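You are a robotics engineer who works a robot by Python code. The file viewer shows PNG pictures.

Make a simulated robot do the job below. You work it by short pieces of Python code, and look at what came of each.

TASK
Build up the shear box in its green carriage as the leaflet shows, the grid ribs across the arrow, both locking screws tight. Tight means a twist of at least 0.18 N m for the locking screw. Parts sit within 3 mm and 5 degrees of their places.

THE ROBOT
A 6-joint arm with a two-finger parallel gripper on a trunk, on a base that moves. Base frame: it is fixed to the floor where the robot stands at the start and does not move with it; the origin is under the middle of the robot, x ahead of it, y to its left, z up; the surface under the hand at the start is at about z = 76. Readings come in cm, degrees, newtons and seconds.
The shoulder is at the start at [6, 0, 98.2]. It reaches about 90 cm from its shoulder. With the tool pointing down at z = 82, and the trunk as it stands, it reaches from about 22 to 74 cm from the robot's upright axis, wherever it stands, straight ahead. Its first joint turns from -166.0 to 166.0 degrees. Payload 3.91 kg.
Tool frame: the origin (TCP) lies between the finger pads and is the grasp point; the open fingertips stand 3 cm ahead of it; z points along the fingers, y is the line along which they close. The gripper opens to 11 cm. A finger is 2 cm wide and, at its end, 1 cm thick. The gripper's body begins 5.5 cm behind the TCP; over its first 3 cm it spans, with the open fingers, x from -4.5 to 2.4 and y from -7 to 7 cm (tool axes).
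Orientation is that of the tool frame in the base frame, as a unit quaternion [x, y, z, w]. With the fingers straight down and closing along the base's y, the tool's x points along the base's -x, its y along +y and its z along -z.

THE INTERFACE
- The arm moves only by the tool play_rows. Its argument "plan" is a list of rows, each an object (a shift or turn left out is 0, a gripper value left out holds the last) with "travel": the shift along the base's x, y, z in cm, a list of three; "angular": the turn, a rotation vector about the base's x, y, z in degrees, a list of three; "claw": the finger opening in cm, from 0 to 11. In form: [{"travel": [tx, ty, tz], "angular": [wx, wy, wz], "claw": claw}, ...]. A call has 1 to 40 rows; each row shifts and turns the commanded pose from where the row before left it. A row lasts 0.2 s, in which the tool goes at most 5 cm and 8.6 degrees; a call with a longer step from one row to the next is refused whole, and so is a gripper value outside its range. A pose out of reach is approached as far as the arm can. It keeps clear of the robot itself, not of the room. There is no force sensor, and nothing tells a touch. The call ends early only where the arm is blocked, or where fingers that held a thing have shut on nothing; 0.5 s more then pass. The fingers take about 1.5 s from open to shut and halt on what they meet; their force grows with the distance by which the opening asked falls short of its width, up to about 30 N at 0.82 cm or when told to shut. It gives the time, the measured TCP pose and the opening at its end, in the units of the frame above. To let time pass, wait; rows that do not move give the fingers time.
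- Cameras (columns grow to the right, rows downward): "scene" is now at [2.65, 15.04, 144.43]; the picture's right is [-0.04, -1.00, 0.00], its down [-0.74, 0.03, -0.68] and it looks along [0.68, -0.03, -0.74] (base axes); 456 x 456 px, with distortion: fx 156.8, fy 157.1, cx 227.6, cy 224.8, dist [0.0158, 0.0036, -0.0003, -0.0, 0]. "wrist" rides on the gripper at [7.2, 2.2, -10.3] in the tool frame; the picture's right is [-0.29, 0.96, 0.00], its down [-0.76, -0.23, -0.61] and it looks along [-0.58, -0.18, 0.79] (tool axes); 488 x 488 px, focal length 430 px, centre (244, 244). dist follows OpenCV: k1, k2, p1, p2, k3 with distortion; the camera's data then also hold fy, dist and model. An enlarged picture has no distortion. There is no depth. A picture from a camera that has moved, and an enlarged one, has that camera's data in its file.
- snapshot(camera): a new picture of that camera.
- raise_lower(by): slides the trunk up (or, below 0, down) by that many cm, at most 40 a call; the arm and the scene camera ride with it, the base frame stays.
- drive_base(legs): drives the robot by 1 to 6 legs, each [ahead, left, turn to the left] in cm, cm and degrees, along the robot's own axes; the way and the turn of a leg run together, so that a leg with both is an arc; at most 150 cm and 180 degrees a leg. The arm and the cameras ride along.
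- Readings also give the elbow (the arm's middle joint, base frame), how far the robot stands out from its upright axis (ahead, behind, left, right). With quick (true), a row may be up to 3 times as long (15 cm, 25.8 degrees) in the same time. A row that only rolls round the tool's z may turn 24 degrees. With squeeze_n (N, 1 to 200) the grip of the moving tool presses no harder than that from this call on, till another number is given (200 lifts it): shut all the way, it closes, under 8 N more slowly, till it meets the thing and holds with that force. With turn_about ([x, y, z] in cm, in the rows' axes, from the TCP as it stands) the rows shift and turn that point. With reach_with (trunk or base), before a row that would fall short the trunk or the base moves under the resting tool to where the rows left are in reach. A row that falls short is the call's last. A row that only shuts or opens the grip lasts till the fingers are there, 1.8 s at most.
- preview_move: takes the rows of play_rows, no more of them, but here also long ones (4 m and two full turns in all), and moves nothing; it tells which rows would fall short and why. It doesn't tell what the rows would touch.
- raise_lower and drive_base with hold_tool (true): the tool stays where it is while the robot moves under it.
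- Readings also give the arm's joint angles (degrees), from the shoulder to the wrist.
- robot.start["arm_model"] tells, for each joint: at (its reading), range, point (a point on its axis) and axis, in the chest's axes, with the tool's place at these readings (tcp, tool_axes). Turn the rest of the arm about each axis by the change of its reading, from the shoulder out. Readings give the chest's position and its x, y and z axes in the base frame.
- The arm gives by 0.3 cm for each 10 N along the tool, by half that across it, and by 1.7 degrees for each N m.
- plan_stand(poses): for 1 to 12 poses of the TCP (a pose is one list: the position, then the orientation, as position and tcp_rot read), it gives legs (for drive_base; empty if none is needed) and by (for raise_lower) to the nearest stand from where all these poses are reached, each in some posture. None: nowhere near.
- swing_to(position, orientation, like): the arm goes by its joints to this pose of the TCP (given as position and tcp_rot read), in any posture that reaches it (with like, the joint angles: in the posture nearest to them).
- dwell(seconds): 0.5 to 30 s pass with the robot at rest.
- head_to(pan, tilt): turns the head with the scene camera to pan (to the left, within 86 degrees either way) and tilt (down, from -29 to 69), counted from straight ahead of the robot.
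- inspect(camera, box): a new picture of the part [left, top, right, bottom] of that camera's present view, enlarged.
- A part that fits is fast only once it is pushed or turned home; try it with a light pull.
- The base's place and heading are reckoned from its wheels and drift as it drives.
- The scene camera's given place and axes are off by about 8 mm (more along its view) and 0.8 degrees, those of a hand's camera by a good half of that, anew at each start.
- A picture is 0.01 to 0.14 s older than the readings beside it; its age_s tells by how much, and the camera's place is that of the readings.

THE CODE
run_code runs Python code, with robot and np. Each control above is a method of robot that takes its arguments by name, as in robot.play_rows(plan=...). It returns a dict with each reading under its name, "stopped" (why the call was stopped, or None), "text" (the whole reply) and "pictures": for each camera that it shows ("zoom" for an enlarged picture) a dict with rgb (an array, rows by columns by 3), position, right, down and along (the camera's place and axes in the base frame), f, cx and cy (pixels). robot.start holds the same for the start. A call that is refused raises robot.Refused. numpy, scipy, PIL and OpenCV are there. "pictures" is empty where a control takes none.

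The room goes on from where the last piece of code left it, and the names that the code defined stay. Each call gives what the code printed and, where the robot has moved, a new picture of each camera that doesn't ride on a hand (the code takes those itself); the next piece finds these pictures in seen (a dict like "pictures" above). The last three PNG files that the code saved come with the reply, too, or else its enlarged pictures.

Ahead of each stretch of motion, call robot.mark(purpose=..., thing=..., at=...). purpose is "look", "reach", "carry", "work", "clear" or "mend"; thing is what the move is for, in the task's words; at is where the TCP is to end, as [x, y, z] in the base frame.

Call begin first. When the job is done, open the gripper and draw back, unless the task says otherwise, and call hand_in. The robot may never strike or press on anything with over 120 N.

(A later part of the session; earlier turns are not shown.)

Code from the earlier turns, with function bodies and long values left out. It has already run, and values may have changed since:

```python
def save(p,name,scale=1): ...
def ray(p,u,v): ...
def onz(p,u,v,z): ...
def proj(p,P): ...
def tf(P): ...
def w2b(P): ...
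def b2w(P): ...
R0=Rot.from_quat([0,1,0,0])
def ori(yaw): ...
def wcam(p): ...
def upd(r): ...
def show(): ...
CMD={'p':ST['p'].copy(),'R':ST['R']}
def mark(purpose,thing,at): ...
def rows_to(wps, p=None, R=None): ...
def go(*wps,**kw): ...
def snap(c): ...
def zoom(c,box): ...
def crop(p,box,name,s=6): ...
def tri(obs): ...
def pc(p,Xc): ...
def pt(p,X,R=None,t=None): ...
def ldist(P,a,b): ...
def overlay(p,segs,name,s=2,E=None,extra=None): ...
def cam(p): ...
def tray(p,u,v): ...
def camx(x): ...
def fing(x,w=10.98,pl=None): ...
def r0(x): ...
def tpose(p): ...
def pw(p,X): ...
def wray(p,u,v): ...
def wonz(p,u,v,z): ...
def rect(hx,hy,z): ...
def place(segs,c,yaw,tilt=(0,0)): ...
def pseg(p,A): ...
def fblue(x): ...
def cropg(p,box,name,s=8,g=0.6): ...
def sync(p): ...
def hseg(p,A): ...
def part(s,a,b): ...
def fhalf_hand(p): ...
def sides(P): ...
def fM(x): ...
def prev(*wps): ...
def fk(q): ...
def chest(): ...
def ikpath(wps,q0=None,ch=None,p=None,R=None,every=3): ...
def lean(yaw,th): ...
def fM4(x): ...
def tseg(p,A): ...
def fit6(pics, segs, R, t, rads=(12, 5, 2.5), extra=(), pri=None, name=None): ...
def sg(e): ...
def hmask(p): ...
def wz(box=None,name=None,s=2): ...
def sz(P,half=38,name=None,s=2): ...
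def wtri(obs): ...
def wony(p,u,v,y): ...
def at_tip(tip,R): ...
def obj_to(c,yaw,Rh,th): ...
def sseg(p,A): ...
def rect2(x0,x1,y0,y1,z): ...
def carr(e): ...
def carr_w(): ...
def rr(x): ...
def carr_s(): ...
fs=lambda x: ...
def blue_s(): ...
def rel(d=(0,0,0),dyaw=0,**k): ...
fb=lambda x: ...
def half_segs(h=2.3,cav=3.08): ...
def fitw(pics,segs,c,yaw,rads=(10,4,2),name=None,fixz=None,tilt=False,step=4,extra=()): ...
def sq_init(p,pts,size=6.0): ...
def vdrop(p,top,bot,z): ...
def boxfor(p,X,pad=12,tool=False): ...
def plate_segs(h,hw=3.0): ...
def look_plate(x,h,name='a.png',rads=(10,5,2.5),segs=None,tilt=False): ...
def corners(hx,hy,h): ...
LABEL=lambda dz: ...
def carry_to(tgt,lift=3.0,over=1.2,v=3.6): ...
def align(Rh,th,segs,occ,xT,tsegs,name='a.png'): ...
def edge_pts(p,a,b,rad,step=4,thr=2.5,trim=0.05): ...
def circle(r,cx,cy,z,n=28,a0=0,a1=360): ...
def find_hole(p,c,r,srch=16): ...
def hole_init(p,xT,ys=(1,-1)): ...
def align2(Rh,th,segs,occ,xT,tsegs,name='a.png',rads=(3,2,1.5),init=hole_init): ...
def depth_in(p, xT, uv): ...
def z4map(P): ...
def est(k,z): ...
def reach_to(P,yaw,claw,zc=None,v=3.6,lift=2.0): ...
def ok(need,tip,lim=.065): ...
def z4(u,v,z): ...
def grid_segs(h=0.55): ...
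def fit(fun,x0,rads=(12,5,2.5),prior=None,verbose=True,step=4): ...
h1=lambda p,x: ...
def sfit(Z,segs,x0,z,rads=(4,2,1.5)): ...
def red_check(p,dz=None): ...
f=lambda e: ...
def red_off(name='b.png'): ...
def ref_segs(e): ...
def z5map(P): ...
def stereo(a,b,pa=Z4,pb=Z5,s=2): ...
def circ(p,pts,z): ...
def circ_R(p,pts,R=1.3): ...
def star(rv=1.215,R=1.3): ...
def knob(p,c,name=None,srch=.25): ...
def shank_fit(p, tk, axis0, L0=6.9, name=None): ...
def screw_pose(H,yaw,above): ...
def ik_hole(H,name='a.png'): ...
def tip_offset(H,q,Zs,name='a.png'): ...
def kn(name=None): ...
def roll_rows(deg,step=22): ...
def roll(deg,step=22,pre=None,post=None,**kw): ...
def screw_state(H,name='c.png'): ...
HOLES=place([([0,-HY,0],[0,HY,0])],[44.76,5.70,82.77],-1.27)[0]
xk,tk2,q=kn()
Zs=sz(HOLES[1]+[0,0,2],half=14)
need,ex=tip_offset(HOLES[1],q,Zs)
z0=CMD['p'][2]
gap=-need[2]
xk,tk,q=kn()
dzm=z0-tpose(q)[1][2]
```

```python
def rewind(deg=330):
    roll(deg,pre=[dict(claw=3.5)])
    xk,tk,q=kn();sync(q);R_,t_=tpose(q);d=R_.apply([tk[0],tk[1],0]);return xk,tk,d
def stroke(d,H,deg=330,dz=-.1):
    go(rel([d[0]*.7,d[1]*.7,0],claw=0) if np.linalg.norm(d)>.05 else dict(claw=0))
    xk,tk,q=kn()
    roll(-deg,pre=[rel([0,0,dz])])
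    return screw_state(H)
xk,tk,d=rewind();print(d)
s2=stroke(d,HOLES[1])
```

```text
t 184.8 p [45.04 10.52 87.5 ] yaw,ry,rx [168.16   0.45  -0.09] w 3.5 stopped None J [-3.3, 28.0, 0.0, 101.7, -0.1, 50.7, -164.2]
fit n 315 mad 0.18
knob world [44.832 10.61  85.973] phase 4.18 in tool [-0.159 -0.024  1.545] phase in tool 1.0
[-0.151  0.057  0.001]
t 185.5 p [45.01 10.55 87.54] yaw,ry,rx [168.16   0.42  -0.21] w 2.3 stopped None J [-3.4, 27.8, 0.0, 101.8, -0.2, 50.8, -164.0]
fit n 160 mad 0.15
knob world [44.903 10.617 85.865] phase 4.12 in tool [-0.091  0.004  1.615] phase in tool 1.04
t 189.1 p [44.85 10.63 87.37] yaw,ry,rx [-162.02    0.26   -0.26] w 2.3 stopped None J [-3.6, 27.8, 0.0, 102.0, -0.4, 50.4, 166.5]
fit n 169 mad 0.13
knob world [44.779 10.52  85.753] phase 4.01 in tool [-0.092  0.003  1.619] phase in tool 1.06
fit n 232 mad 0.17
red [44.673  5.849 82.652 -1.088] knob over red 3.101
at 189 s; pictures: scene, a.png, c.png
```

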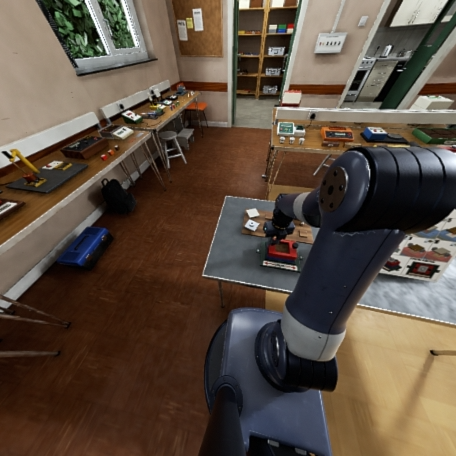

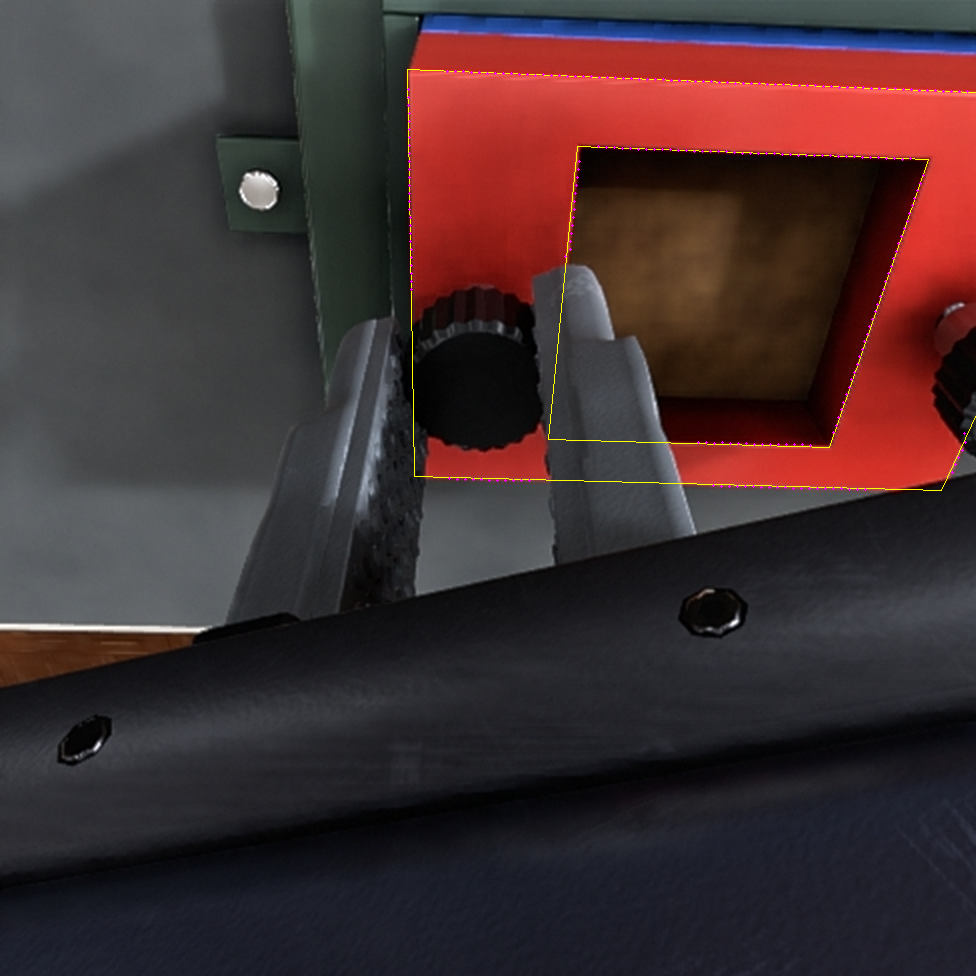

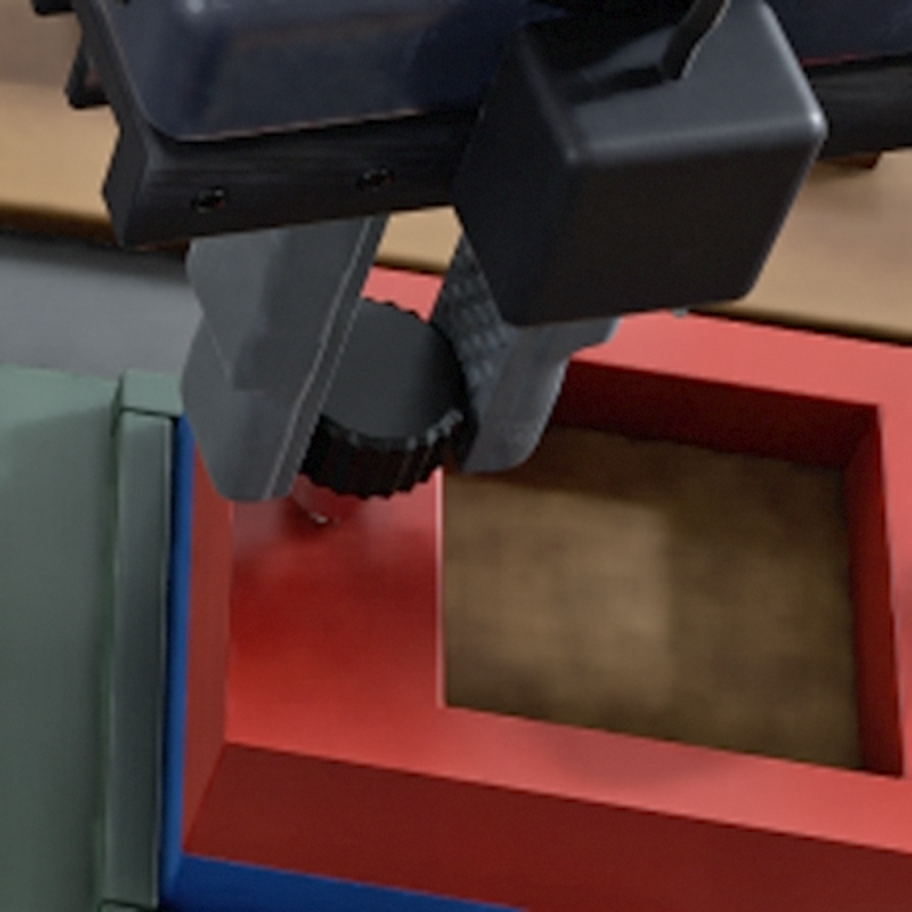

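```python
def ph(xk,q): return (xk[3]-(tpose(q)[0]*R0.inv()).as_euler('zyx',degrees=True)[0])%15
def stroke2(d,H,parts=(110,110,110),dz=-.08):
    go(rel([d[0],d[1],0]),dict(claw=0)) if np.linalg.norm(d)>.05 else go(dict(claw=0))
    xk,tk,q=kn();f0=ph(xk,q)
    for k,a in enumerate(parts):
        r=roll(-a,pre=[rel([0,0,dz])] if k==0 else None)
        xk,tk,q=kn();sl=(ph(xk,q)-f0+2)%15-2;print('slip',round(sl,2))
        if abs(sl)>.5 or r['stopped']: break
    return screw_state(H)
xk,tk,d=rewind();print(d)
s3=stroke2(d,HOLES[1],parts=(198,132))
```

```text
t 193.0 p [44.94 10.63 87.44] yaw,ry,rx [168.06   0.67  -0.14] w 3.51 stopped None J [-3.3, 28.1, 0.0, 101.8, 0.1, 50.8, -164.3]
fit n 306 mad 0.17
knob world [44.842 10.622 85.845] phase 3.93 in tool [-0.046 -0.039  1.541] phase in tool 0.89
[-0.037  0.048  0.   ]
t 193.7 p [44.9  10.67 87.41] yaw,ry,rx [167.9    0.67  -0.14] w 2.28 stopped None J [-3.3, 28.1, 0.0, 101.9, 0.0, 50.7, -164.0]
fit n 168 mad 0.14
knob world [44.841 10.606 85.85 ] phase 3.91 in tool [0.004 0.003 1.5  ] phase in tool 1.03
t 196.3 p [44.73 10.62 87.34] yaw,ry,rx [-30.38  -0.46   0.02] w 2.28 stopped None J [-3.4, 27.6, 0.0, 102.7, -0.1, 49.1, 34.4]
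fit n 173 mad 0.16
knob world [44.811 10.564 85.844] phase 0.7 in tool [0.018 0.007 1.475] phase in tool 1.07
slip 0.04
t 197.9 p [44.93 10.64 87.25] yaw,ry,rx [-162.13    0.2    -0.36] w 2.28 stopped None J [-3.5, 28.0, 0.0, 102.1, -0.3, 50.2, 166.5]
fit n 163 mad 0.13
knob world [44.859 10.627 85.735] phase 3.97 in tool [0.001 0.001 1.513] phase in tool 1.07
slip 0.04
fit n 163 mad 0.13
knob world [44.859 10.627 85.735] phase 3.97 in tool [0.001 0.001 1.513] phase in tool 1.07
fit n 171 mad 0.15
red [44.778  5.711 82.776 -0.921] knob over red 2.959
at 198 s; pictures: scene, a.png, c.png
```

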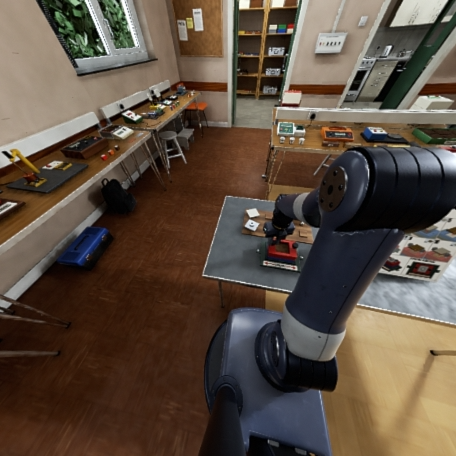

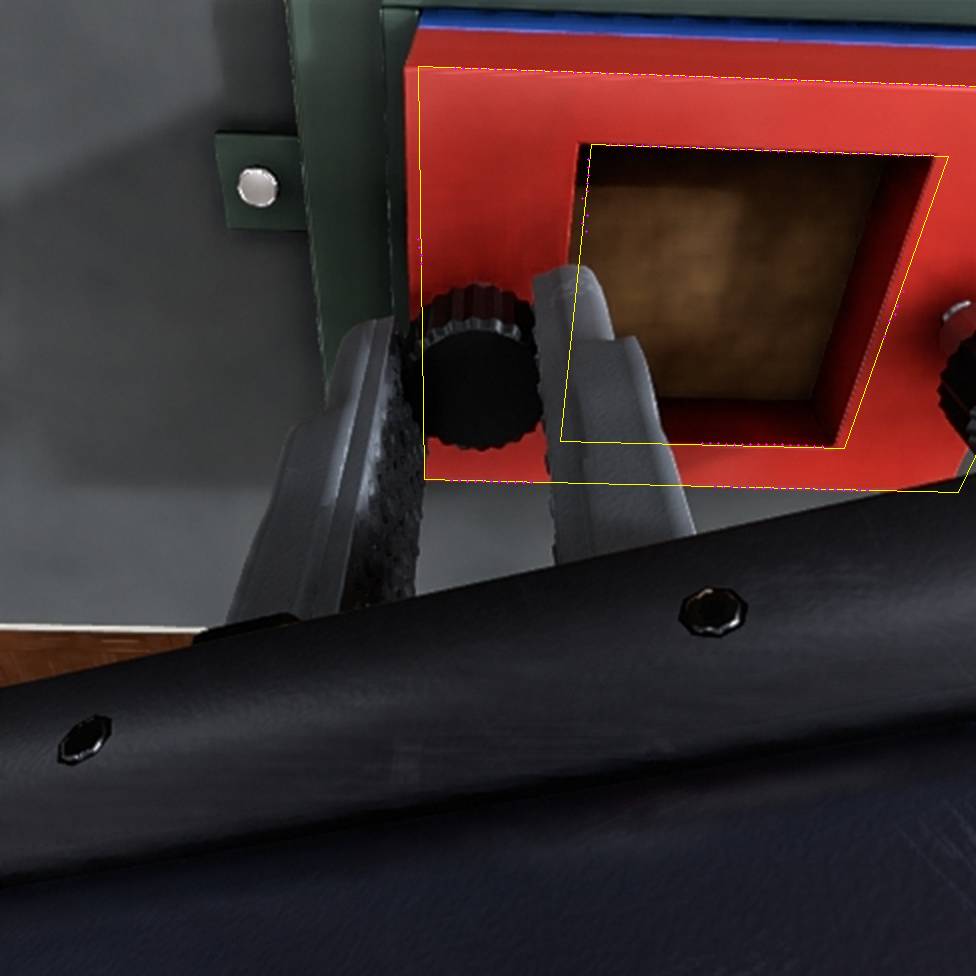

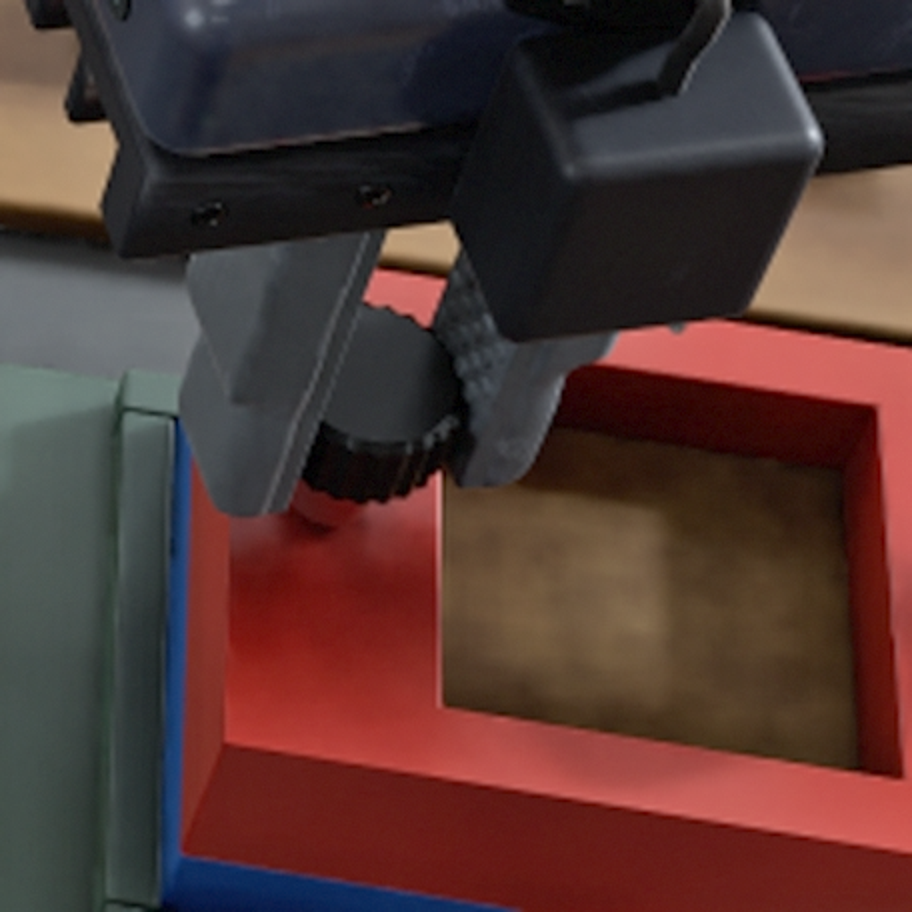

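```python
def screw_state(H,name='c.png'):
    xk,tk,q=kn();p=wz();p['occ']=[np.array([tk+[0,0,l]+1.4*np.array([np.cos(a),np.sin(a),0]) for l in(-.2,1.8) for a in np.linspace(0,6.28,12)])]
    c=xk[:3]-(H-HOLES.mean(0));c[2]=82.73
    x=fitw([p],half_segs(),c,-1.1,rads=(5,3,2),name='a.png')
    print('red',x[:4],'knob over red',round(xk[2]-x[2],3),'knob phase to red',round((xk[3]-x[3])%15,2))
    Zs=sz(H+[0,0,2],half=14);cropg(Zs,(0,0,456,456),name,2,.7);sync(q);return xk,tk,x,Zs
s3=screw_state(HOLES[1])
xk,tk,d=rewind();print(d)
s4=stroke2(d,HOLES[1],parts=(110,110,110),dz=-.03)
```

```text
fit n 164 mad 0.12
knob world [44.859 10.627 85.735] phase 3.97 in tool [0.001 0.001 1.513] phase in tool 1.07
fit n 232 mad 0.16
red [44.772  5.953 82.744 -0.977] knob over red 2.991 knob phase to red 4.95
t 201.8 p [44.92 10.66 87.45] yaw,ry,rx [168.31   0.6   -0.48] w 3.52 stopped None J [-3.6, 28.0, 0.0, 101.8, -0.5, 50.8, -163.8]
fit n 317 mad 0.16
knob world [44.834 10.596 85.762] phase 3.93 in tool [-0.014  0.008  1.634] phase in tool 0.64
[-0.015 -0.005  0.   ]
t 202.3 p [44.88 10.68 87.41] yaw,ry,rx [167.8    0.6   -0.48] w 2.3 stopped None J [-3.7, 28.0, 0.0, 101.9, -0.5, 50.7, -163.3]
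fit n 166 mad 0.15
knob world [44.805 10.585 85.729] phase 3.83 in tool [0.013 0.008 1.607] phase in tool 1.01
t 203.9 p [44.92 10.7  87.35] yaw,ry,rx [57.85  0.18  0.48] w 2.3 stopped None J [-3.1, 27.9, 0.0, 102.2, 0.7, 50.1, -54.6]
fit n 171 mad 0.1
knob world [44.86  10.604 85.675] phase 13.85 in tool [0.017 0.006 1.602] phase in tool 1.04
slip 0.03
t 205.3 p [44.9  10.66 87.32] yaw,ry,rx [-52.03  -0.47   0.05] w 2.3 stopped None J [-3.4, 27.7, 0.0, 102.7, 0.0, 49.1, 56.1]
fit n 167 mad 0.14
knob world [44.896 10.571 85.709] phase 8.94 in tool [0.022 0.01  1.59 ] phase in tool 1.03
slip 0.01
t 206.7 p [44.76 10.64 87.33] yaw,ry,rx [-162.02    0.15   -0.46] w 2.3 stopped None J [-3.7, 27.9, 0.0, 102.3, -0.6, 50.0, 166.7]
fit n 165 mad 0.11
knob world [44.796 10.549 85.666] phase 4.01 in tool [0.011 0.005 1.616] phase in tool 1.02
slip 0.01
fit n 166 mad 0.12
knob world [44.795 10.549 85.666] phase 4.01 in tool [0.011 0.005 1.617] phase in tool 1.03
fit n 229 mad 0.15
red [44.682  5.879 82.754 -1.223] knob over red 2.912 knob phase to red 5.24
at 207 s; pictures: scene, a.png, c.png
```

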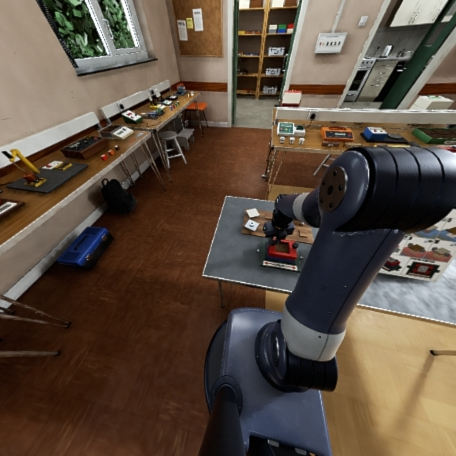

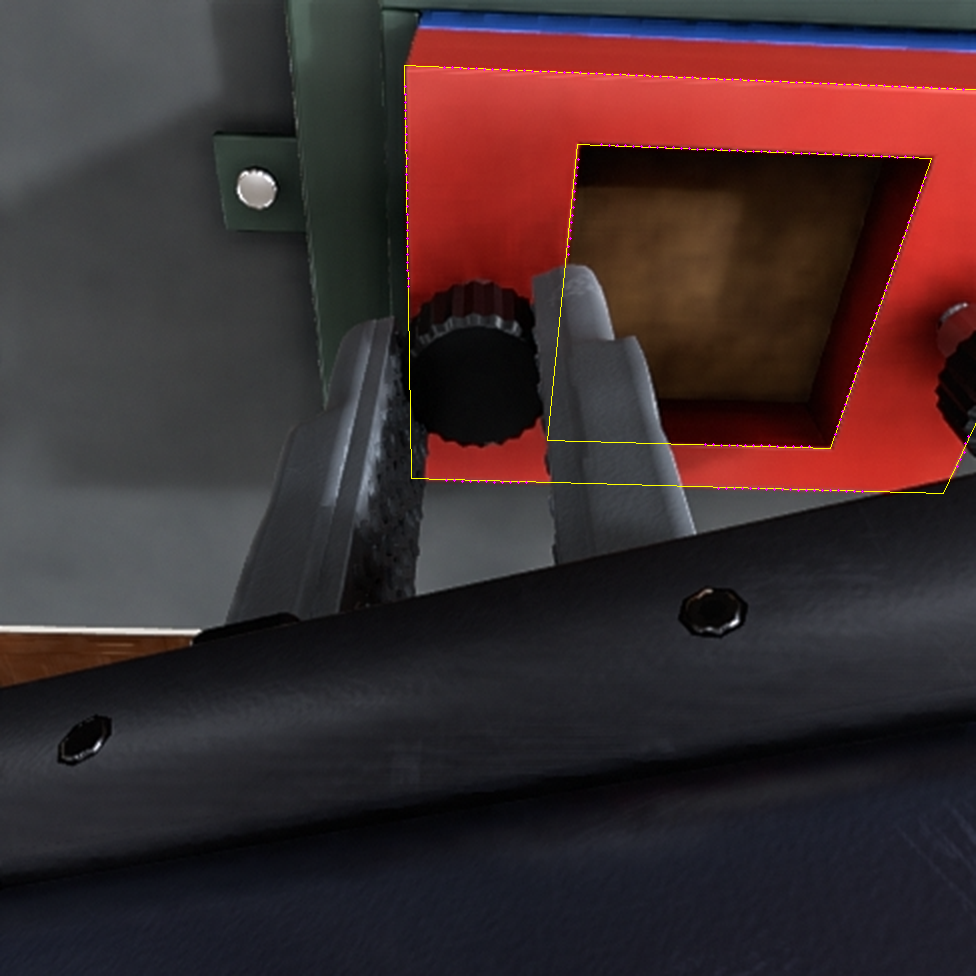

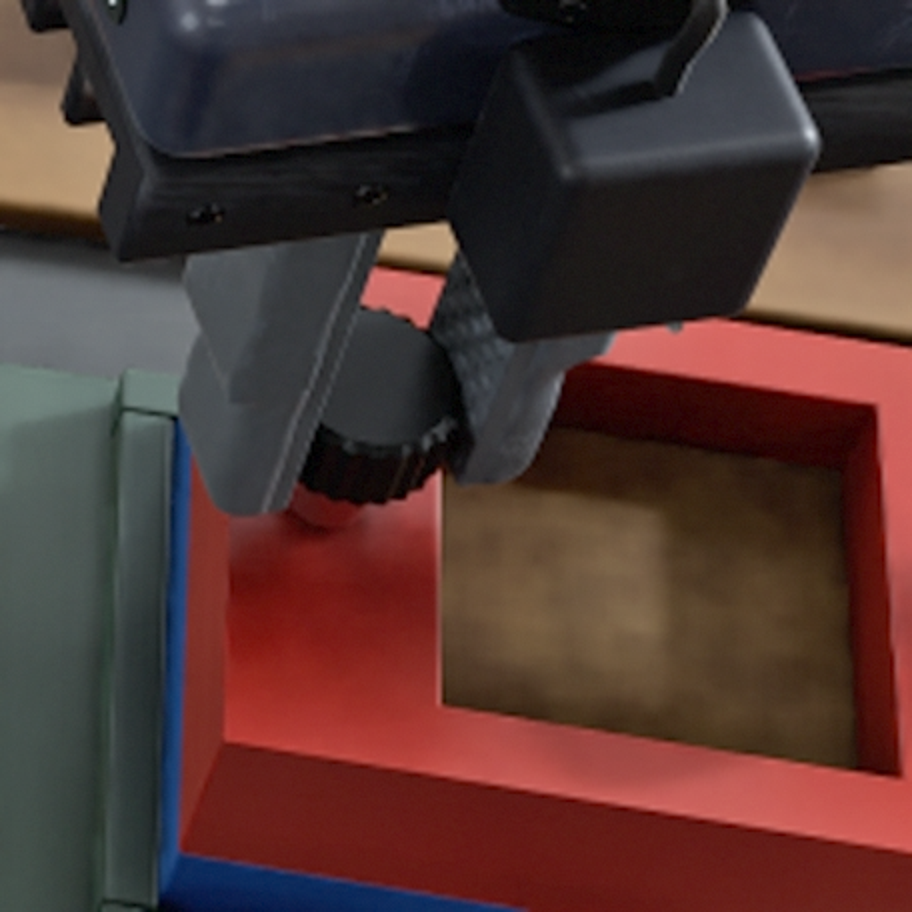

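```python
mark('work','locking screw',[44.78,10.6,87.25])
xk,tk,d=rewind();print(d)
o=stroke2(d,HOLES[1],parts=(110,110,110),dz=-.05)
```

```text
t 210.6 p [44.81 10.55 87.15] yaw,ry,rx [168.31   0.76  -0.28] w 3.52 stopped None J [-3.6, 28.2, 0.0, 101.8, -0.3, 50.6, -163.8]
fit n 326 mad 0.19
knob world [44.718 10.584 85.586] phase 3.93 in tool [-0.029  0.041  1.591] phase in tool 0.71
[-0.037 -0.034  0.001]
t 211.4 p [44.89 10.65 87.28] yaw,ry,rx [167.65   0.65  -0.25] w 2.28 stopped None J [-3.5, 28.1, 0.0, 101.9, -0.3, 50.7, -163.4]
fit n 165 mad 0.16
knob world [44.819 10.565 85.591] phase 3.95 in tool [-0.006  0.007  1.655] phase in tool 1.26
t 213.1 p [44.9  10.63 87.25] yaw,ry,rx [57.96  0.02  0.65] w 2.28 stopped None J [-3.1, 27.8, 0.0, 102.4, 0.8, 49.8, -54.9]
fit n 172 mad 0.1
knob world [44.881 10.619 85.568] phase 14.27 in tool [-0.006  0.004  1.657] phase in tool 1.32
slip 0.06
t 214.6 p [44.87 10.73 87.24] yaw,ry,rx [-51.87  -0.21  -0.15] w 2.28 stopped None J [-3.5, 27.8, 0.0, 102.6, -0.1, 49.4, 56.1]
fit n 166 mad 0.18
knob world [44.917 10.637 85.689] phase 4.56 in tool [-0.104  0.006  1.584] phase in tool 11.44
slip 10.18
fit n 167 mad 0.18
knob world [44.917 10.637 85.689] phase 4.57 in tool [-0.104  0.006  1.584] phase in tool 11.45
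fit n 114 mad 0.09
red [44.744  5.983 82.853 -1.486] knob over red 2.835 knob phase to red 6.06
at 215 s; pictures: scene, a.png, c.png
```

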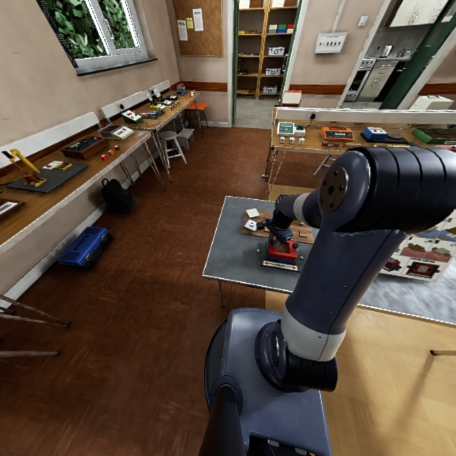

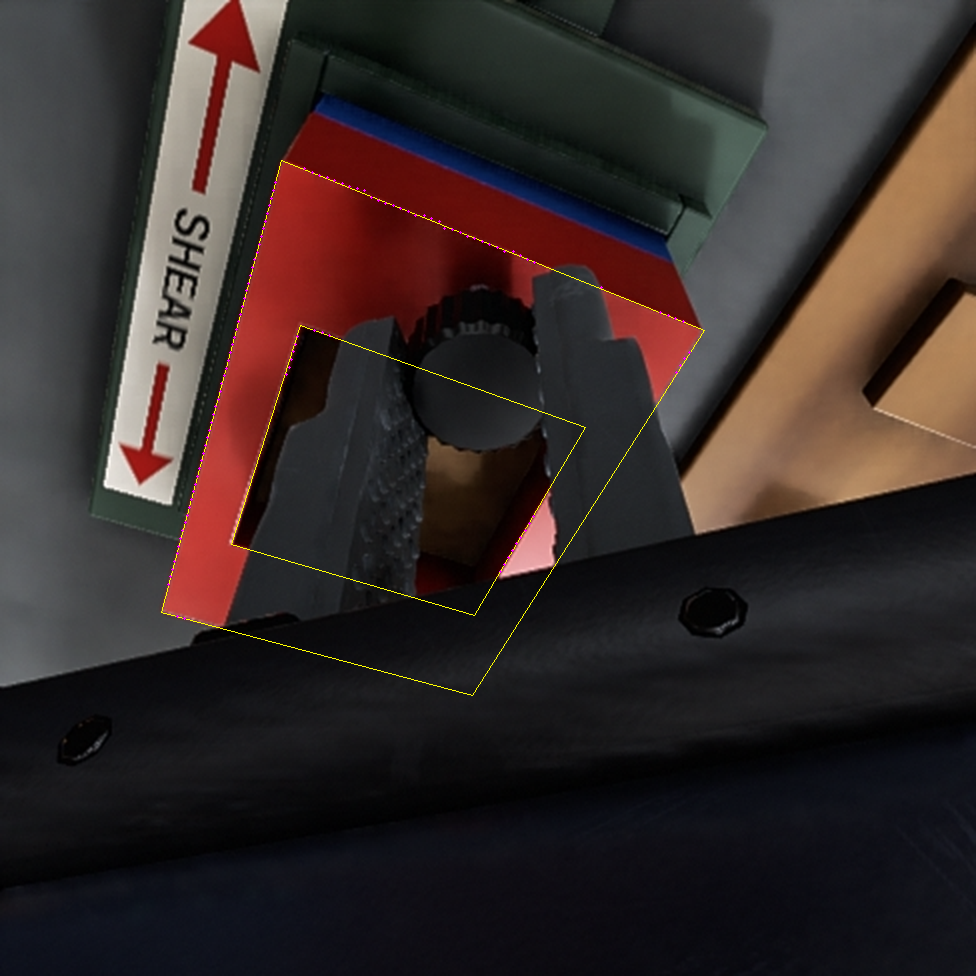

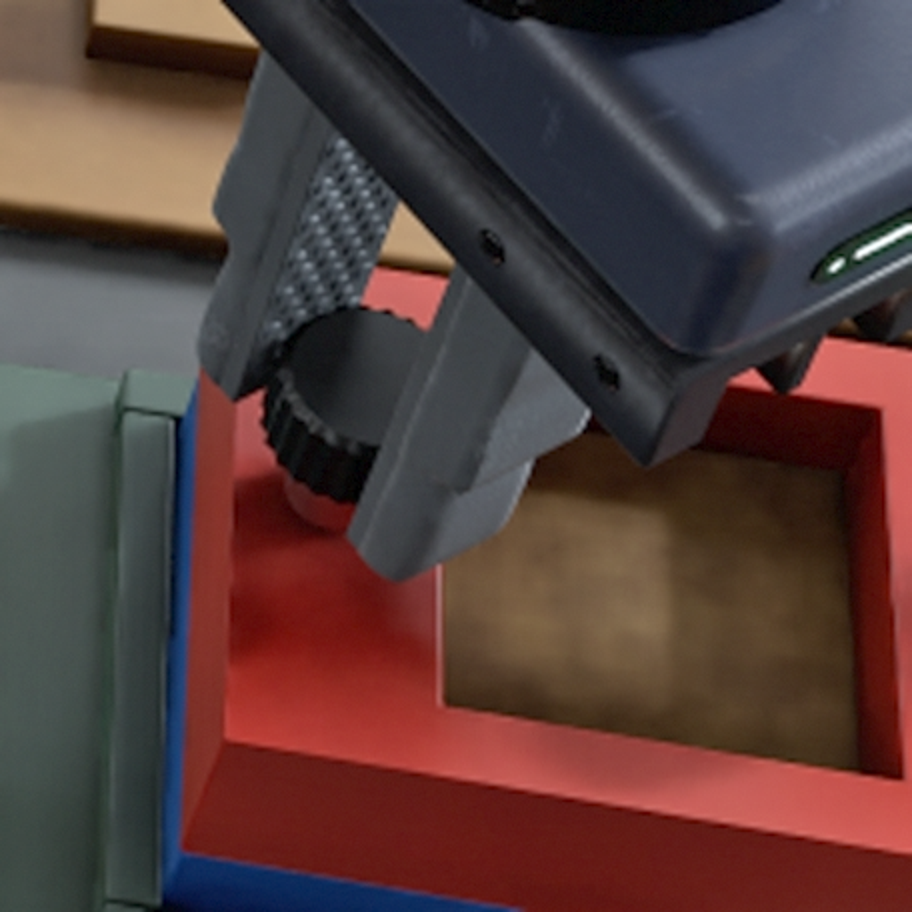

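```python
r=roll(-22,step=11)
o=screw_state(HOLES[1]);print((CMD['R']*R0.inv()).as_euler('zyx',degrees=True))
```

```text
t 215.3 p [44.91 10.7  87.23] yaw,ry,rx [-73.68  -0.4   -0.26] w 2.27 stopped None J [-3.6, 27.7, 0.0, 102.7, -0.4, 49.2, 78.0]
fit n 162 mad 0.11
knob world [44.877 10.55  85.654] phase 4.23 in tool [-0.063  0.006  1.591] phase in tool 2.85
fit n 85 mad 0.1
red [44.709  5.898 82.777 -1.703] knob over red 2.877 knob phase to red 5.93
[-73.628  -0.377  -0.281]
at 215 s; pictures: scene, a.png, c.png
```

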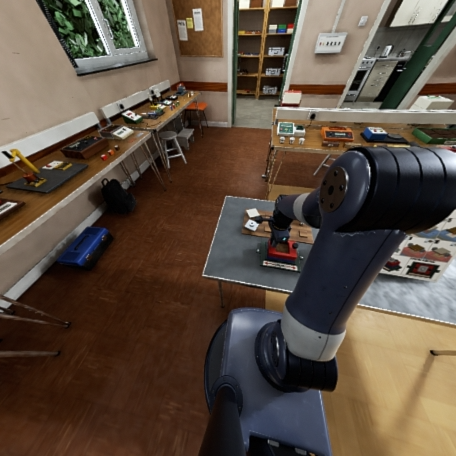

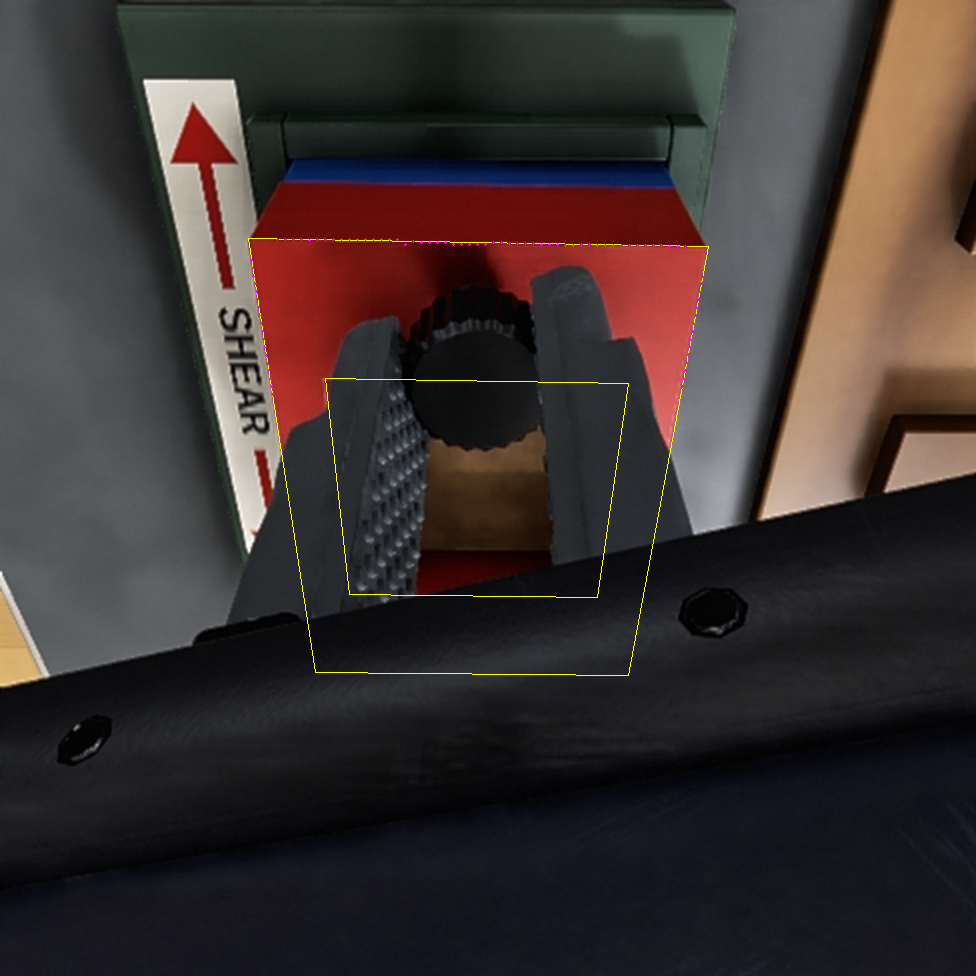

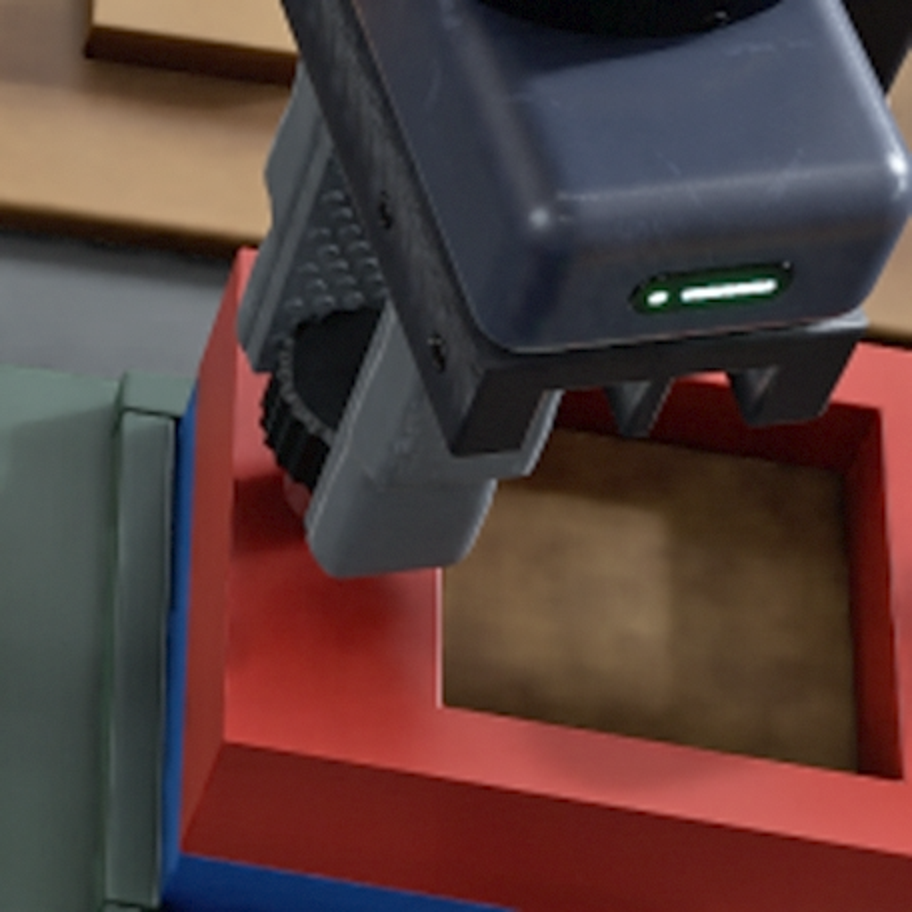

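```python
Hr=np.array([44.65,1.15,87.5])
mark('reach','locking screw',Hr)
r=go(dict(claw=3.9),dict(p=[44.85,10.6,89.9],yaw=-22),dict(p=[Hr[0],Hr[1],89.9],yaw=104),dict(p=Hr,yaw=155))
kn.t=np.array([0,0,1.6])
xk,tk,q=kn('b.png');sync(q);R_,t_=tpose(q);d=R_.apply([tk[0],tk[1],0]);print(d)
```

```text
t 222.2 p [44.72  1.39 87.48] yaw,ry,rx [154.62   0.01   0.11] w 3.85 stopped None J [10.6, 28.0, 0.0, 101.7, 0.2, 50.2, -164.8]
fit n 343 mad 0.22
knob world [44.62   1.202 85.988] phase 1.9 in tool [-0.027  0.151  1.5  ] phase in tool 12.28
[-0.089 -0.125 -0.   ]
at 222 s; pictures: scene, b.png
```

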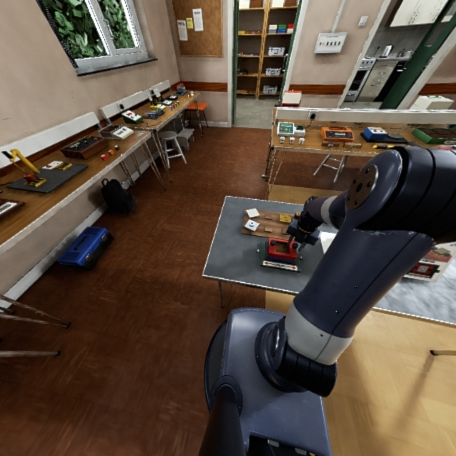

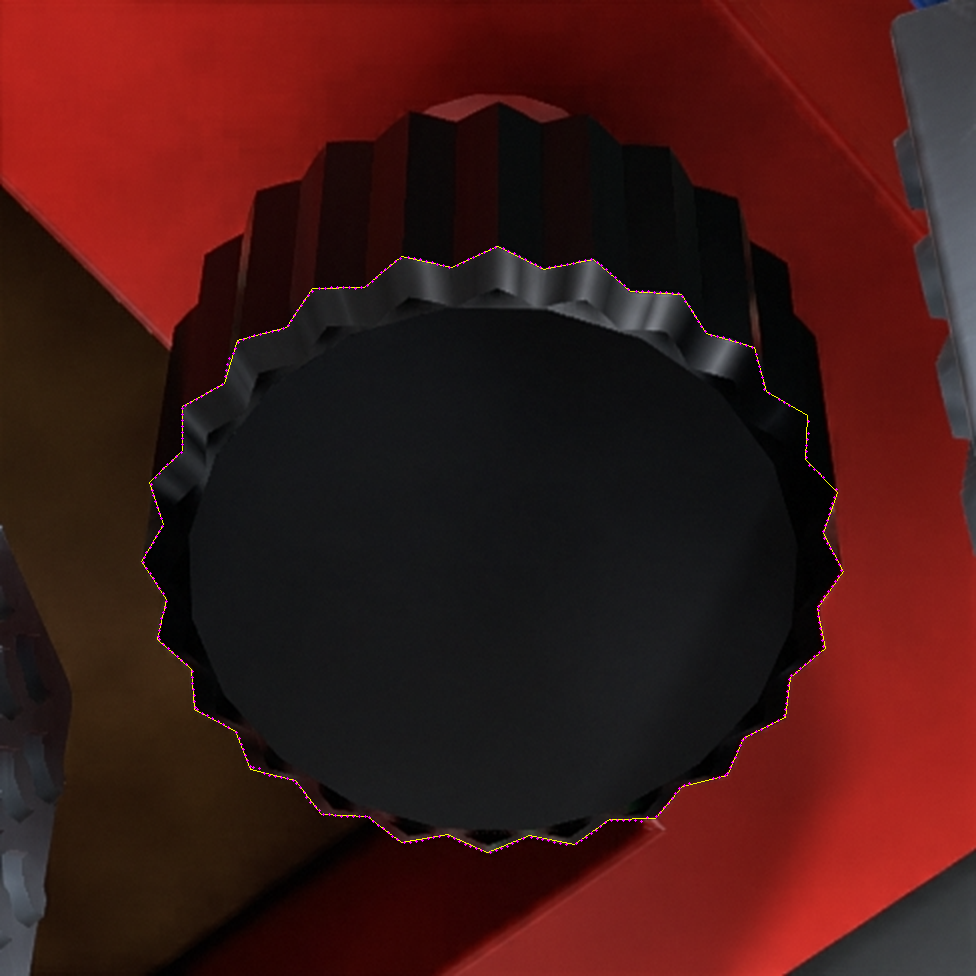

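```python
mark('work','locking screw',[44.63,1.2,87.35])
o=stroke2(d,HOLES[0],parts=(330,),dz=-.05)
xk,tk,d=rewind();print(d)
o=stroke2(d,HOLES[0],parts=(330,),dz=-.08)
```

```text
t 223.4 p [44.69  1.12 87.53] yaw,ry,rx [154.62   0.12   0.1 ] w 2.29 stopped None J [10.8, 28.0, 0.0, 101.7, 0.1, 50.4, -164.8]
fit n 145 mad 0.25
knob world [44.57   1.185 85.861] phase 2.17 in tool [-0.088 -0.007  1.639] phase in tool 12.58
t 227.2 p [44.68  1.23 87.41] yaw,ry,rx [-175.51    0.04    0.11] w 2.29 stopped None J [10.9, 28.1, 0.0, 101.7, 0.2, 50.2, 165.1]
fit n 171 mad 0.13
knob world [44.59   1.159 85.814] phase 1.9 in tool [-0.053 -0.002  1.565] phase in tool 12.38
slip -0.19
fit n 173 mad 0.13
knob world [44.59   1.159 85.814] phase 1.9 in tool [-0.053 -0.002  1.565] phase in tool 12.38
fit n 206 mad 0.26
red [44.735  5.789 82.854 -1.615] knob over red 2.96 knob phase to red 3.51
t 231.0 p [44.6   1.2  87.47] yaw,ry,rx [154.62   0.12   0.1 ] w 3.48 stopped None J [10.8, 28.0, 0.0, 101.7, 0.1, 50.4, -165.0]
fit n 338 mad 0.23
knob world [44.609  1.17  85.833] phase 1.68 in tool [ 0.026 -0.005  1.614] phase in tool 11.99
[ 0.025 -0.006 -0.   ]
t 231.6 p [44.74  1.19 87.59] yaw,ry,rx [154.62   0.12   0.1 ] w 2.29 stopped None J [10.8, 28.0, 0.0, 101.5, 0.1, 50.6, -165.0]
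fit n 170 mad 0.15
knob world [44.615  1.137 85.866] phase 1.63 in tool [-0.045  0.005  1.65 ] phase in tool 11.92
t 235.2 p [44.74  1.14 87.56] yaw,ry,rx [-175.26    0.21   -0.08] w 2.29 stopped None J [10.8, 28.1, 0.0, 101.6, 0.0, 50.4, 165.1]
fit n 173 mad 0.1
knob world [44.576  1.124 85.83 ] phase 1.66 in tool [-0.056  0.001  1.677] phase in tool 11.89
slip -0.03
fit n 175 mad 0.1
knob world [44.576  1.124 85.829] phase 1.66 in tool [-0.056  0.001  1.678] phase in tool 11.89
fit n 207 mad 0.2
red [44.703  5.763 82.925 -1.538] knob over red 2.905 knob phase to red 3.19
at 235 s; pictures: scene, a.png, c.png
```

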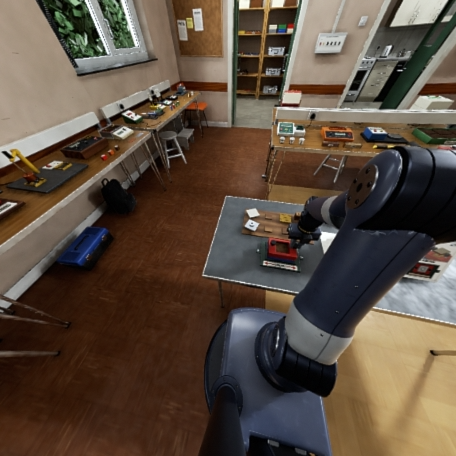

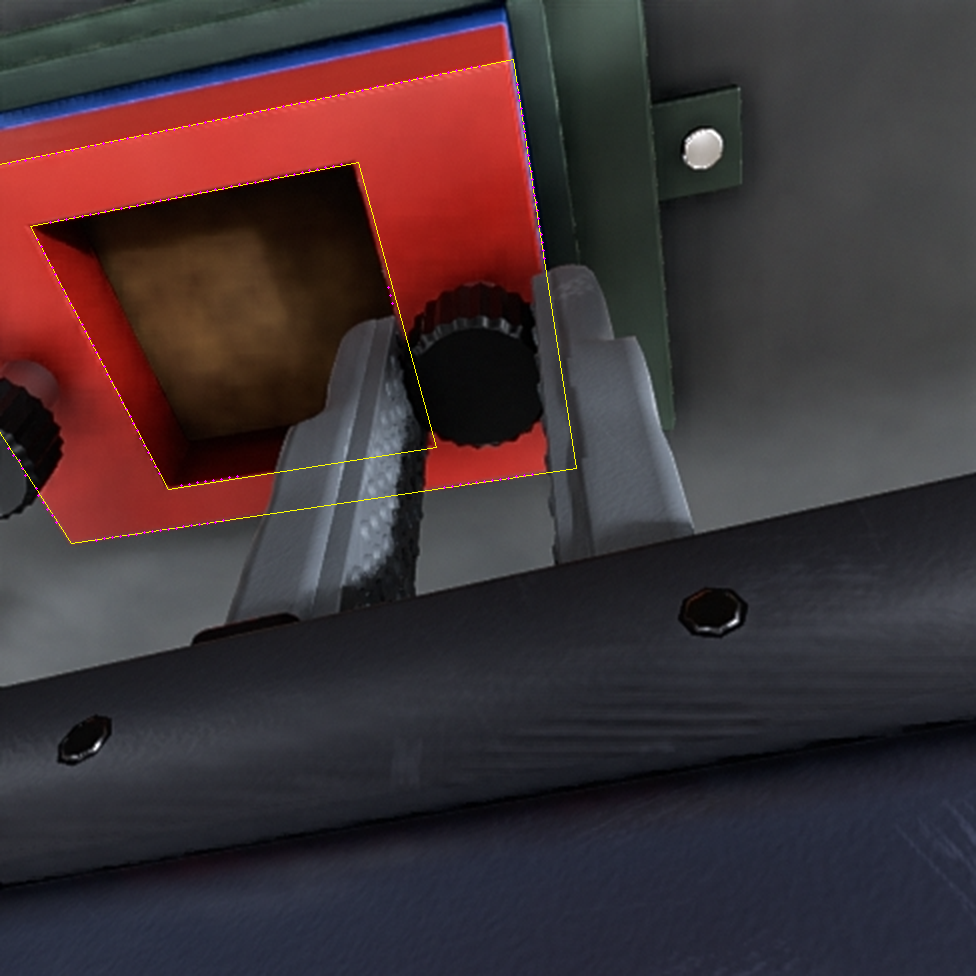

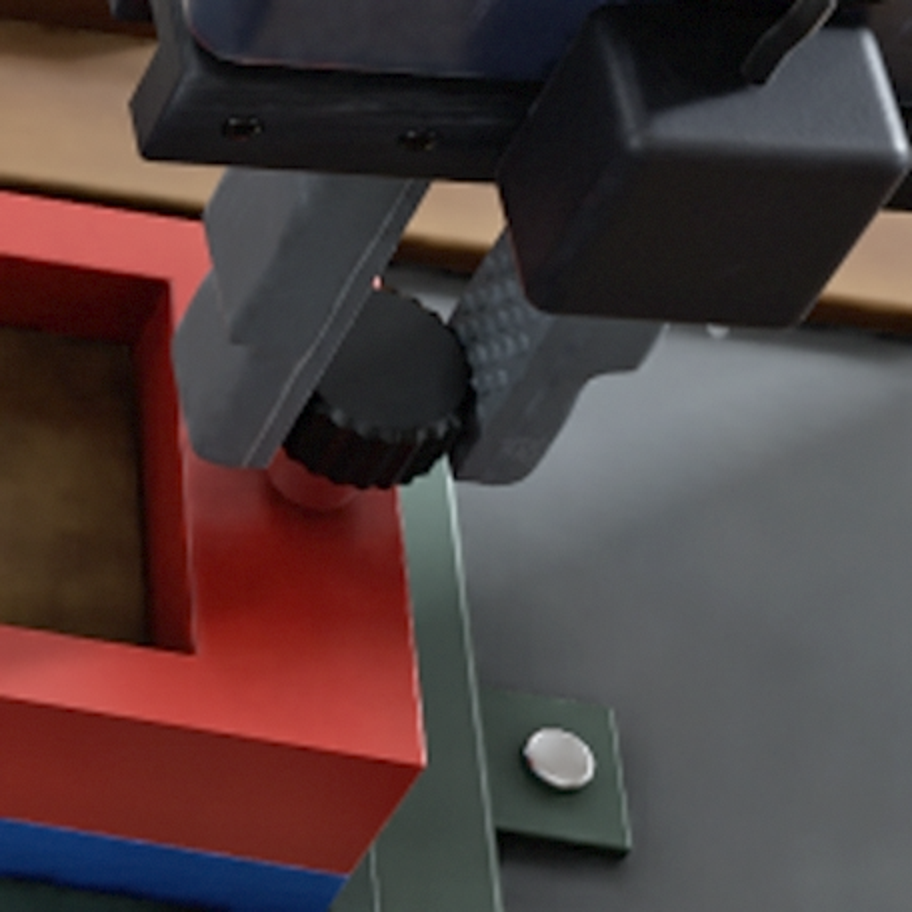

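```python
xk,tk,d=rewind();print(d)
o=stroke2(d,HOLES[0],parts=(110,110,110),dz=-.15)
```

```text
t 239.1 p [44.6   1.14 87.48] yaw,ry,rx [154.78  -0.21   0.25] w 3.47 stopped None J [10.9, 28.0, 0.0, 101.9, 0.2, 50.0, -165.2]
fit n 326 mad 0.23
knob world [44.619  1.141 85.826] phase 1.54 in tool [ 0.019 -0.038  1.63 ] phase in tool 11.82
[0.034 0.027 0.   ]
t 239.9 p [44.63  1.16 87.51] yaw,ry,rx [154.77  -0.09   0.24] w 2.25 stopped None J [10.9, 28.0, 0.0, 101.8, 0.3, 50.2, -165.2]
fit n 146 mad 0.31
knob world [44.574  1.173 85.683] phase 1.5 in tool [-0.043 -0.01   1.775] phase in tool 11.77
t 241.7 p [44.64  1.16 87.4 ] yaw,ry,rx [44.88 -0.07 -0.09] w 2.25 stopped None J [10.8, 28.0, 0.0, 101.9, 0.0, 49.9, -55.1]
fit n 171 mad 0.23
knob world [44.657  1.095 85.714] phase 11.42 in tool [0.008 0.002 1.664] phase in tool 11.51
slip -0.26
t 243.1 p [44.64  1.12 87.37] yaw,ry,rx [-64.85   0.09  -0.33] w 2.25 stopped None J [10.8, 28.2, 0.0, 101.7, -0.1, 50.2, 54.9]
fit n 148 mad 0.26
knob world [44.63   1.068 85.554] phase 6.68 in tool [-0.043 -0.013  1.777] phase in tool 11.63
slip -0.14
t 244.5 p [44.72  1.13 87.29] yaw,ry,rx [-175.04   -0.03    0.25] w 2.25 stopped None J [11.0, 28.2, 0.0, 101.7, 0.2, 50.2, 164.6]
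fit n 171 mad 0.12
knob world [44.611  1.141 85.573] phase 1.39 in tool [-0.003 -0.004  1.688] phase in tool 11.48
slip -0.29
fit n 168 mad 0.11
knob world [44.612  1.14  85.575] phase 1.37 in tool [-0.001 -0.003  1.686] phase in tool 11.46
fit n 207 mad 0.31
red [44.729  5.768 82.803 -1.282] knob over red 2.772 knob phase to red 2.66
at 245 s; pictures: scene, a.png, c.png
```

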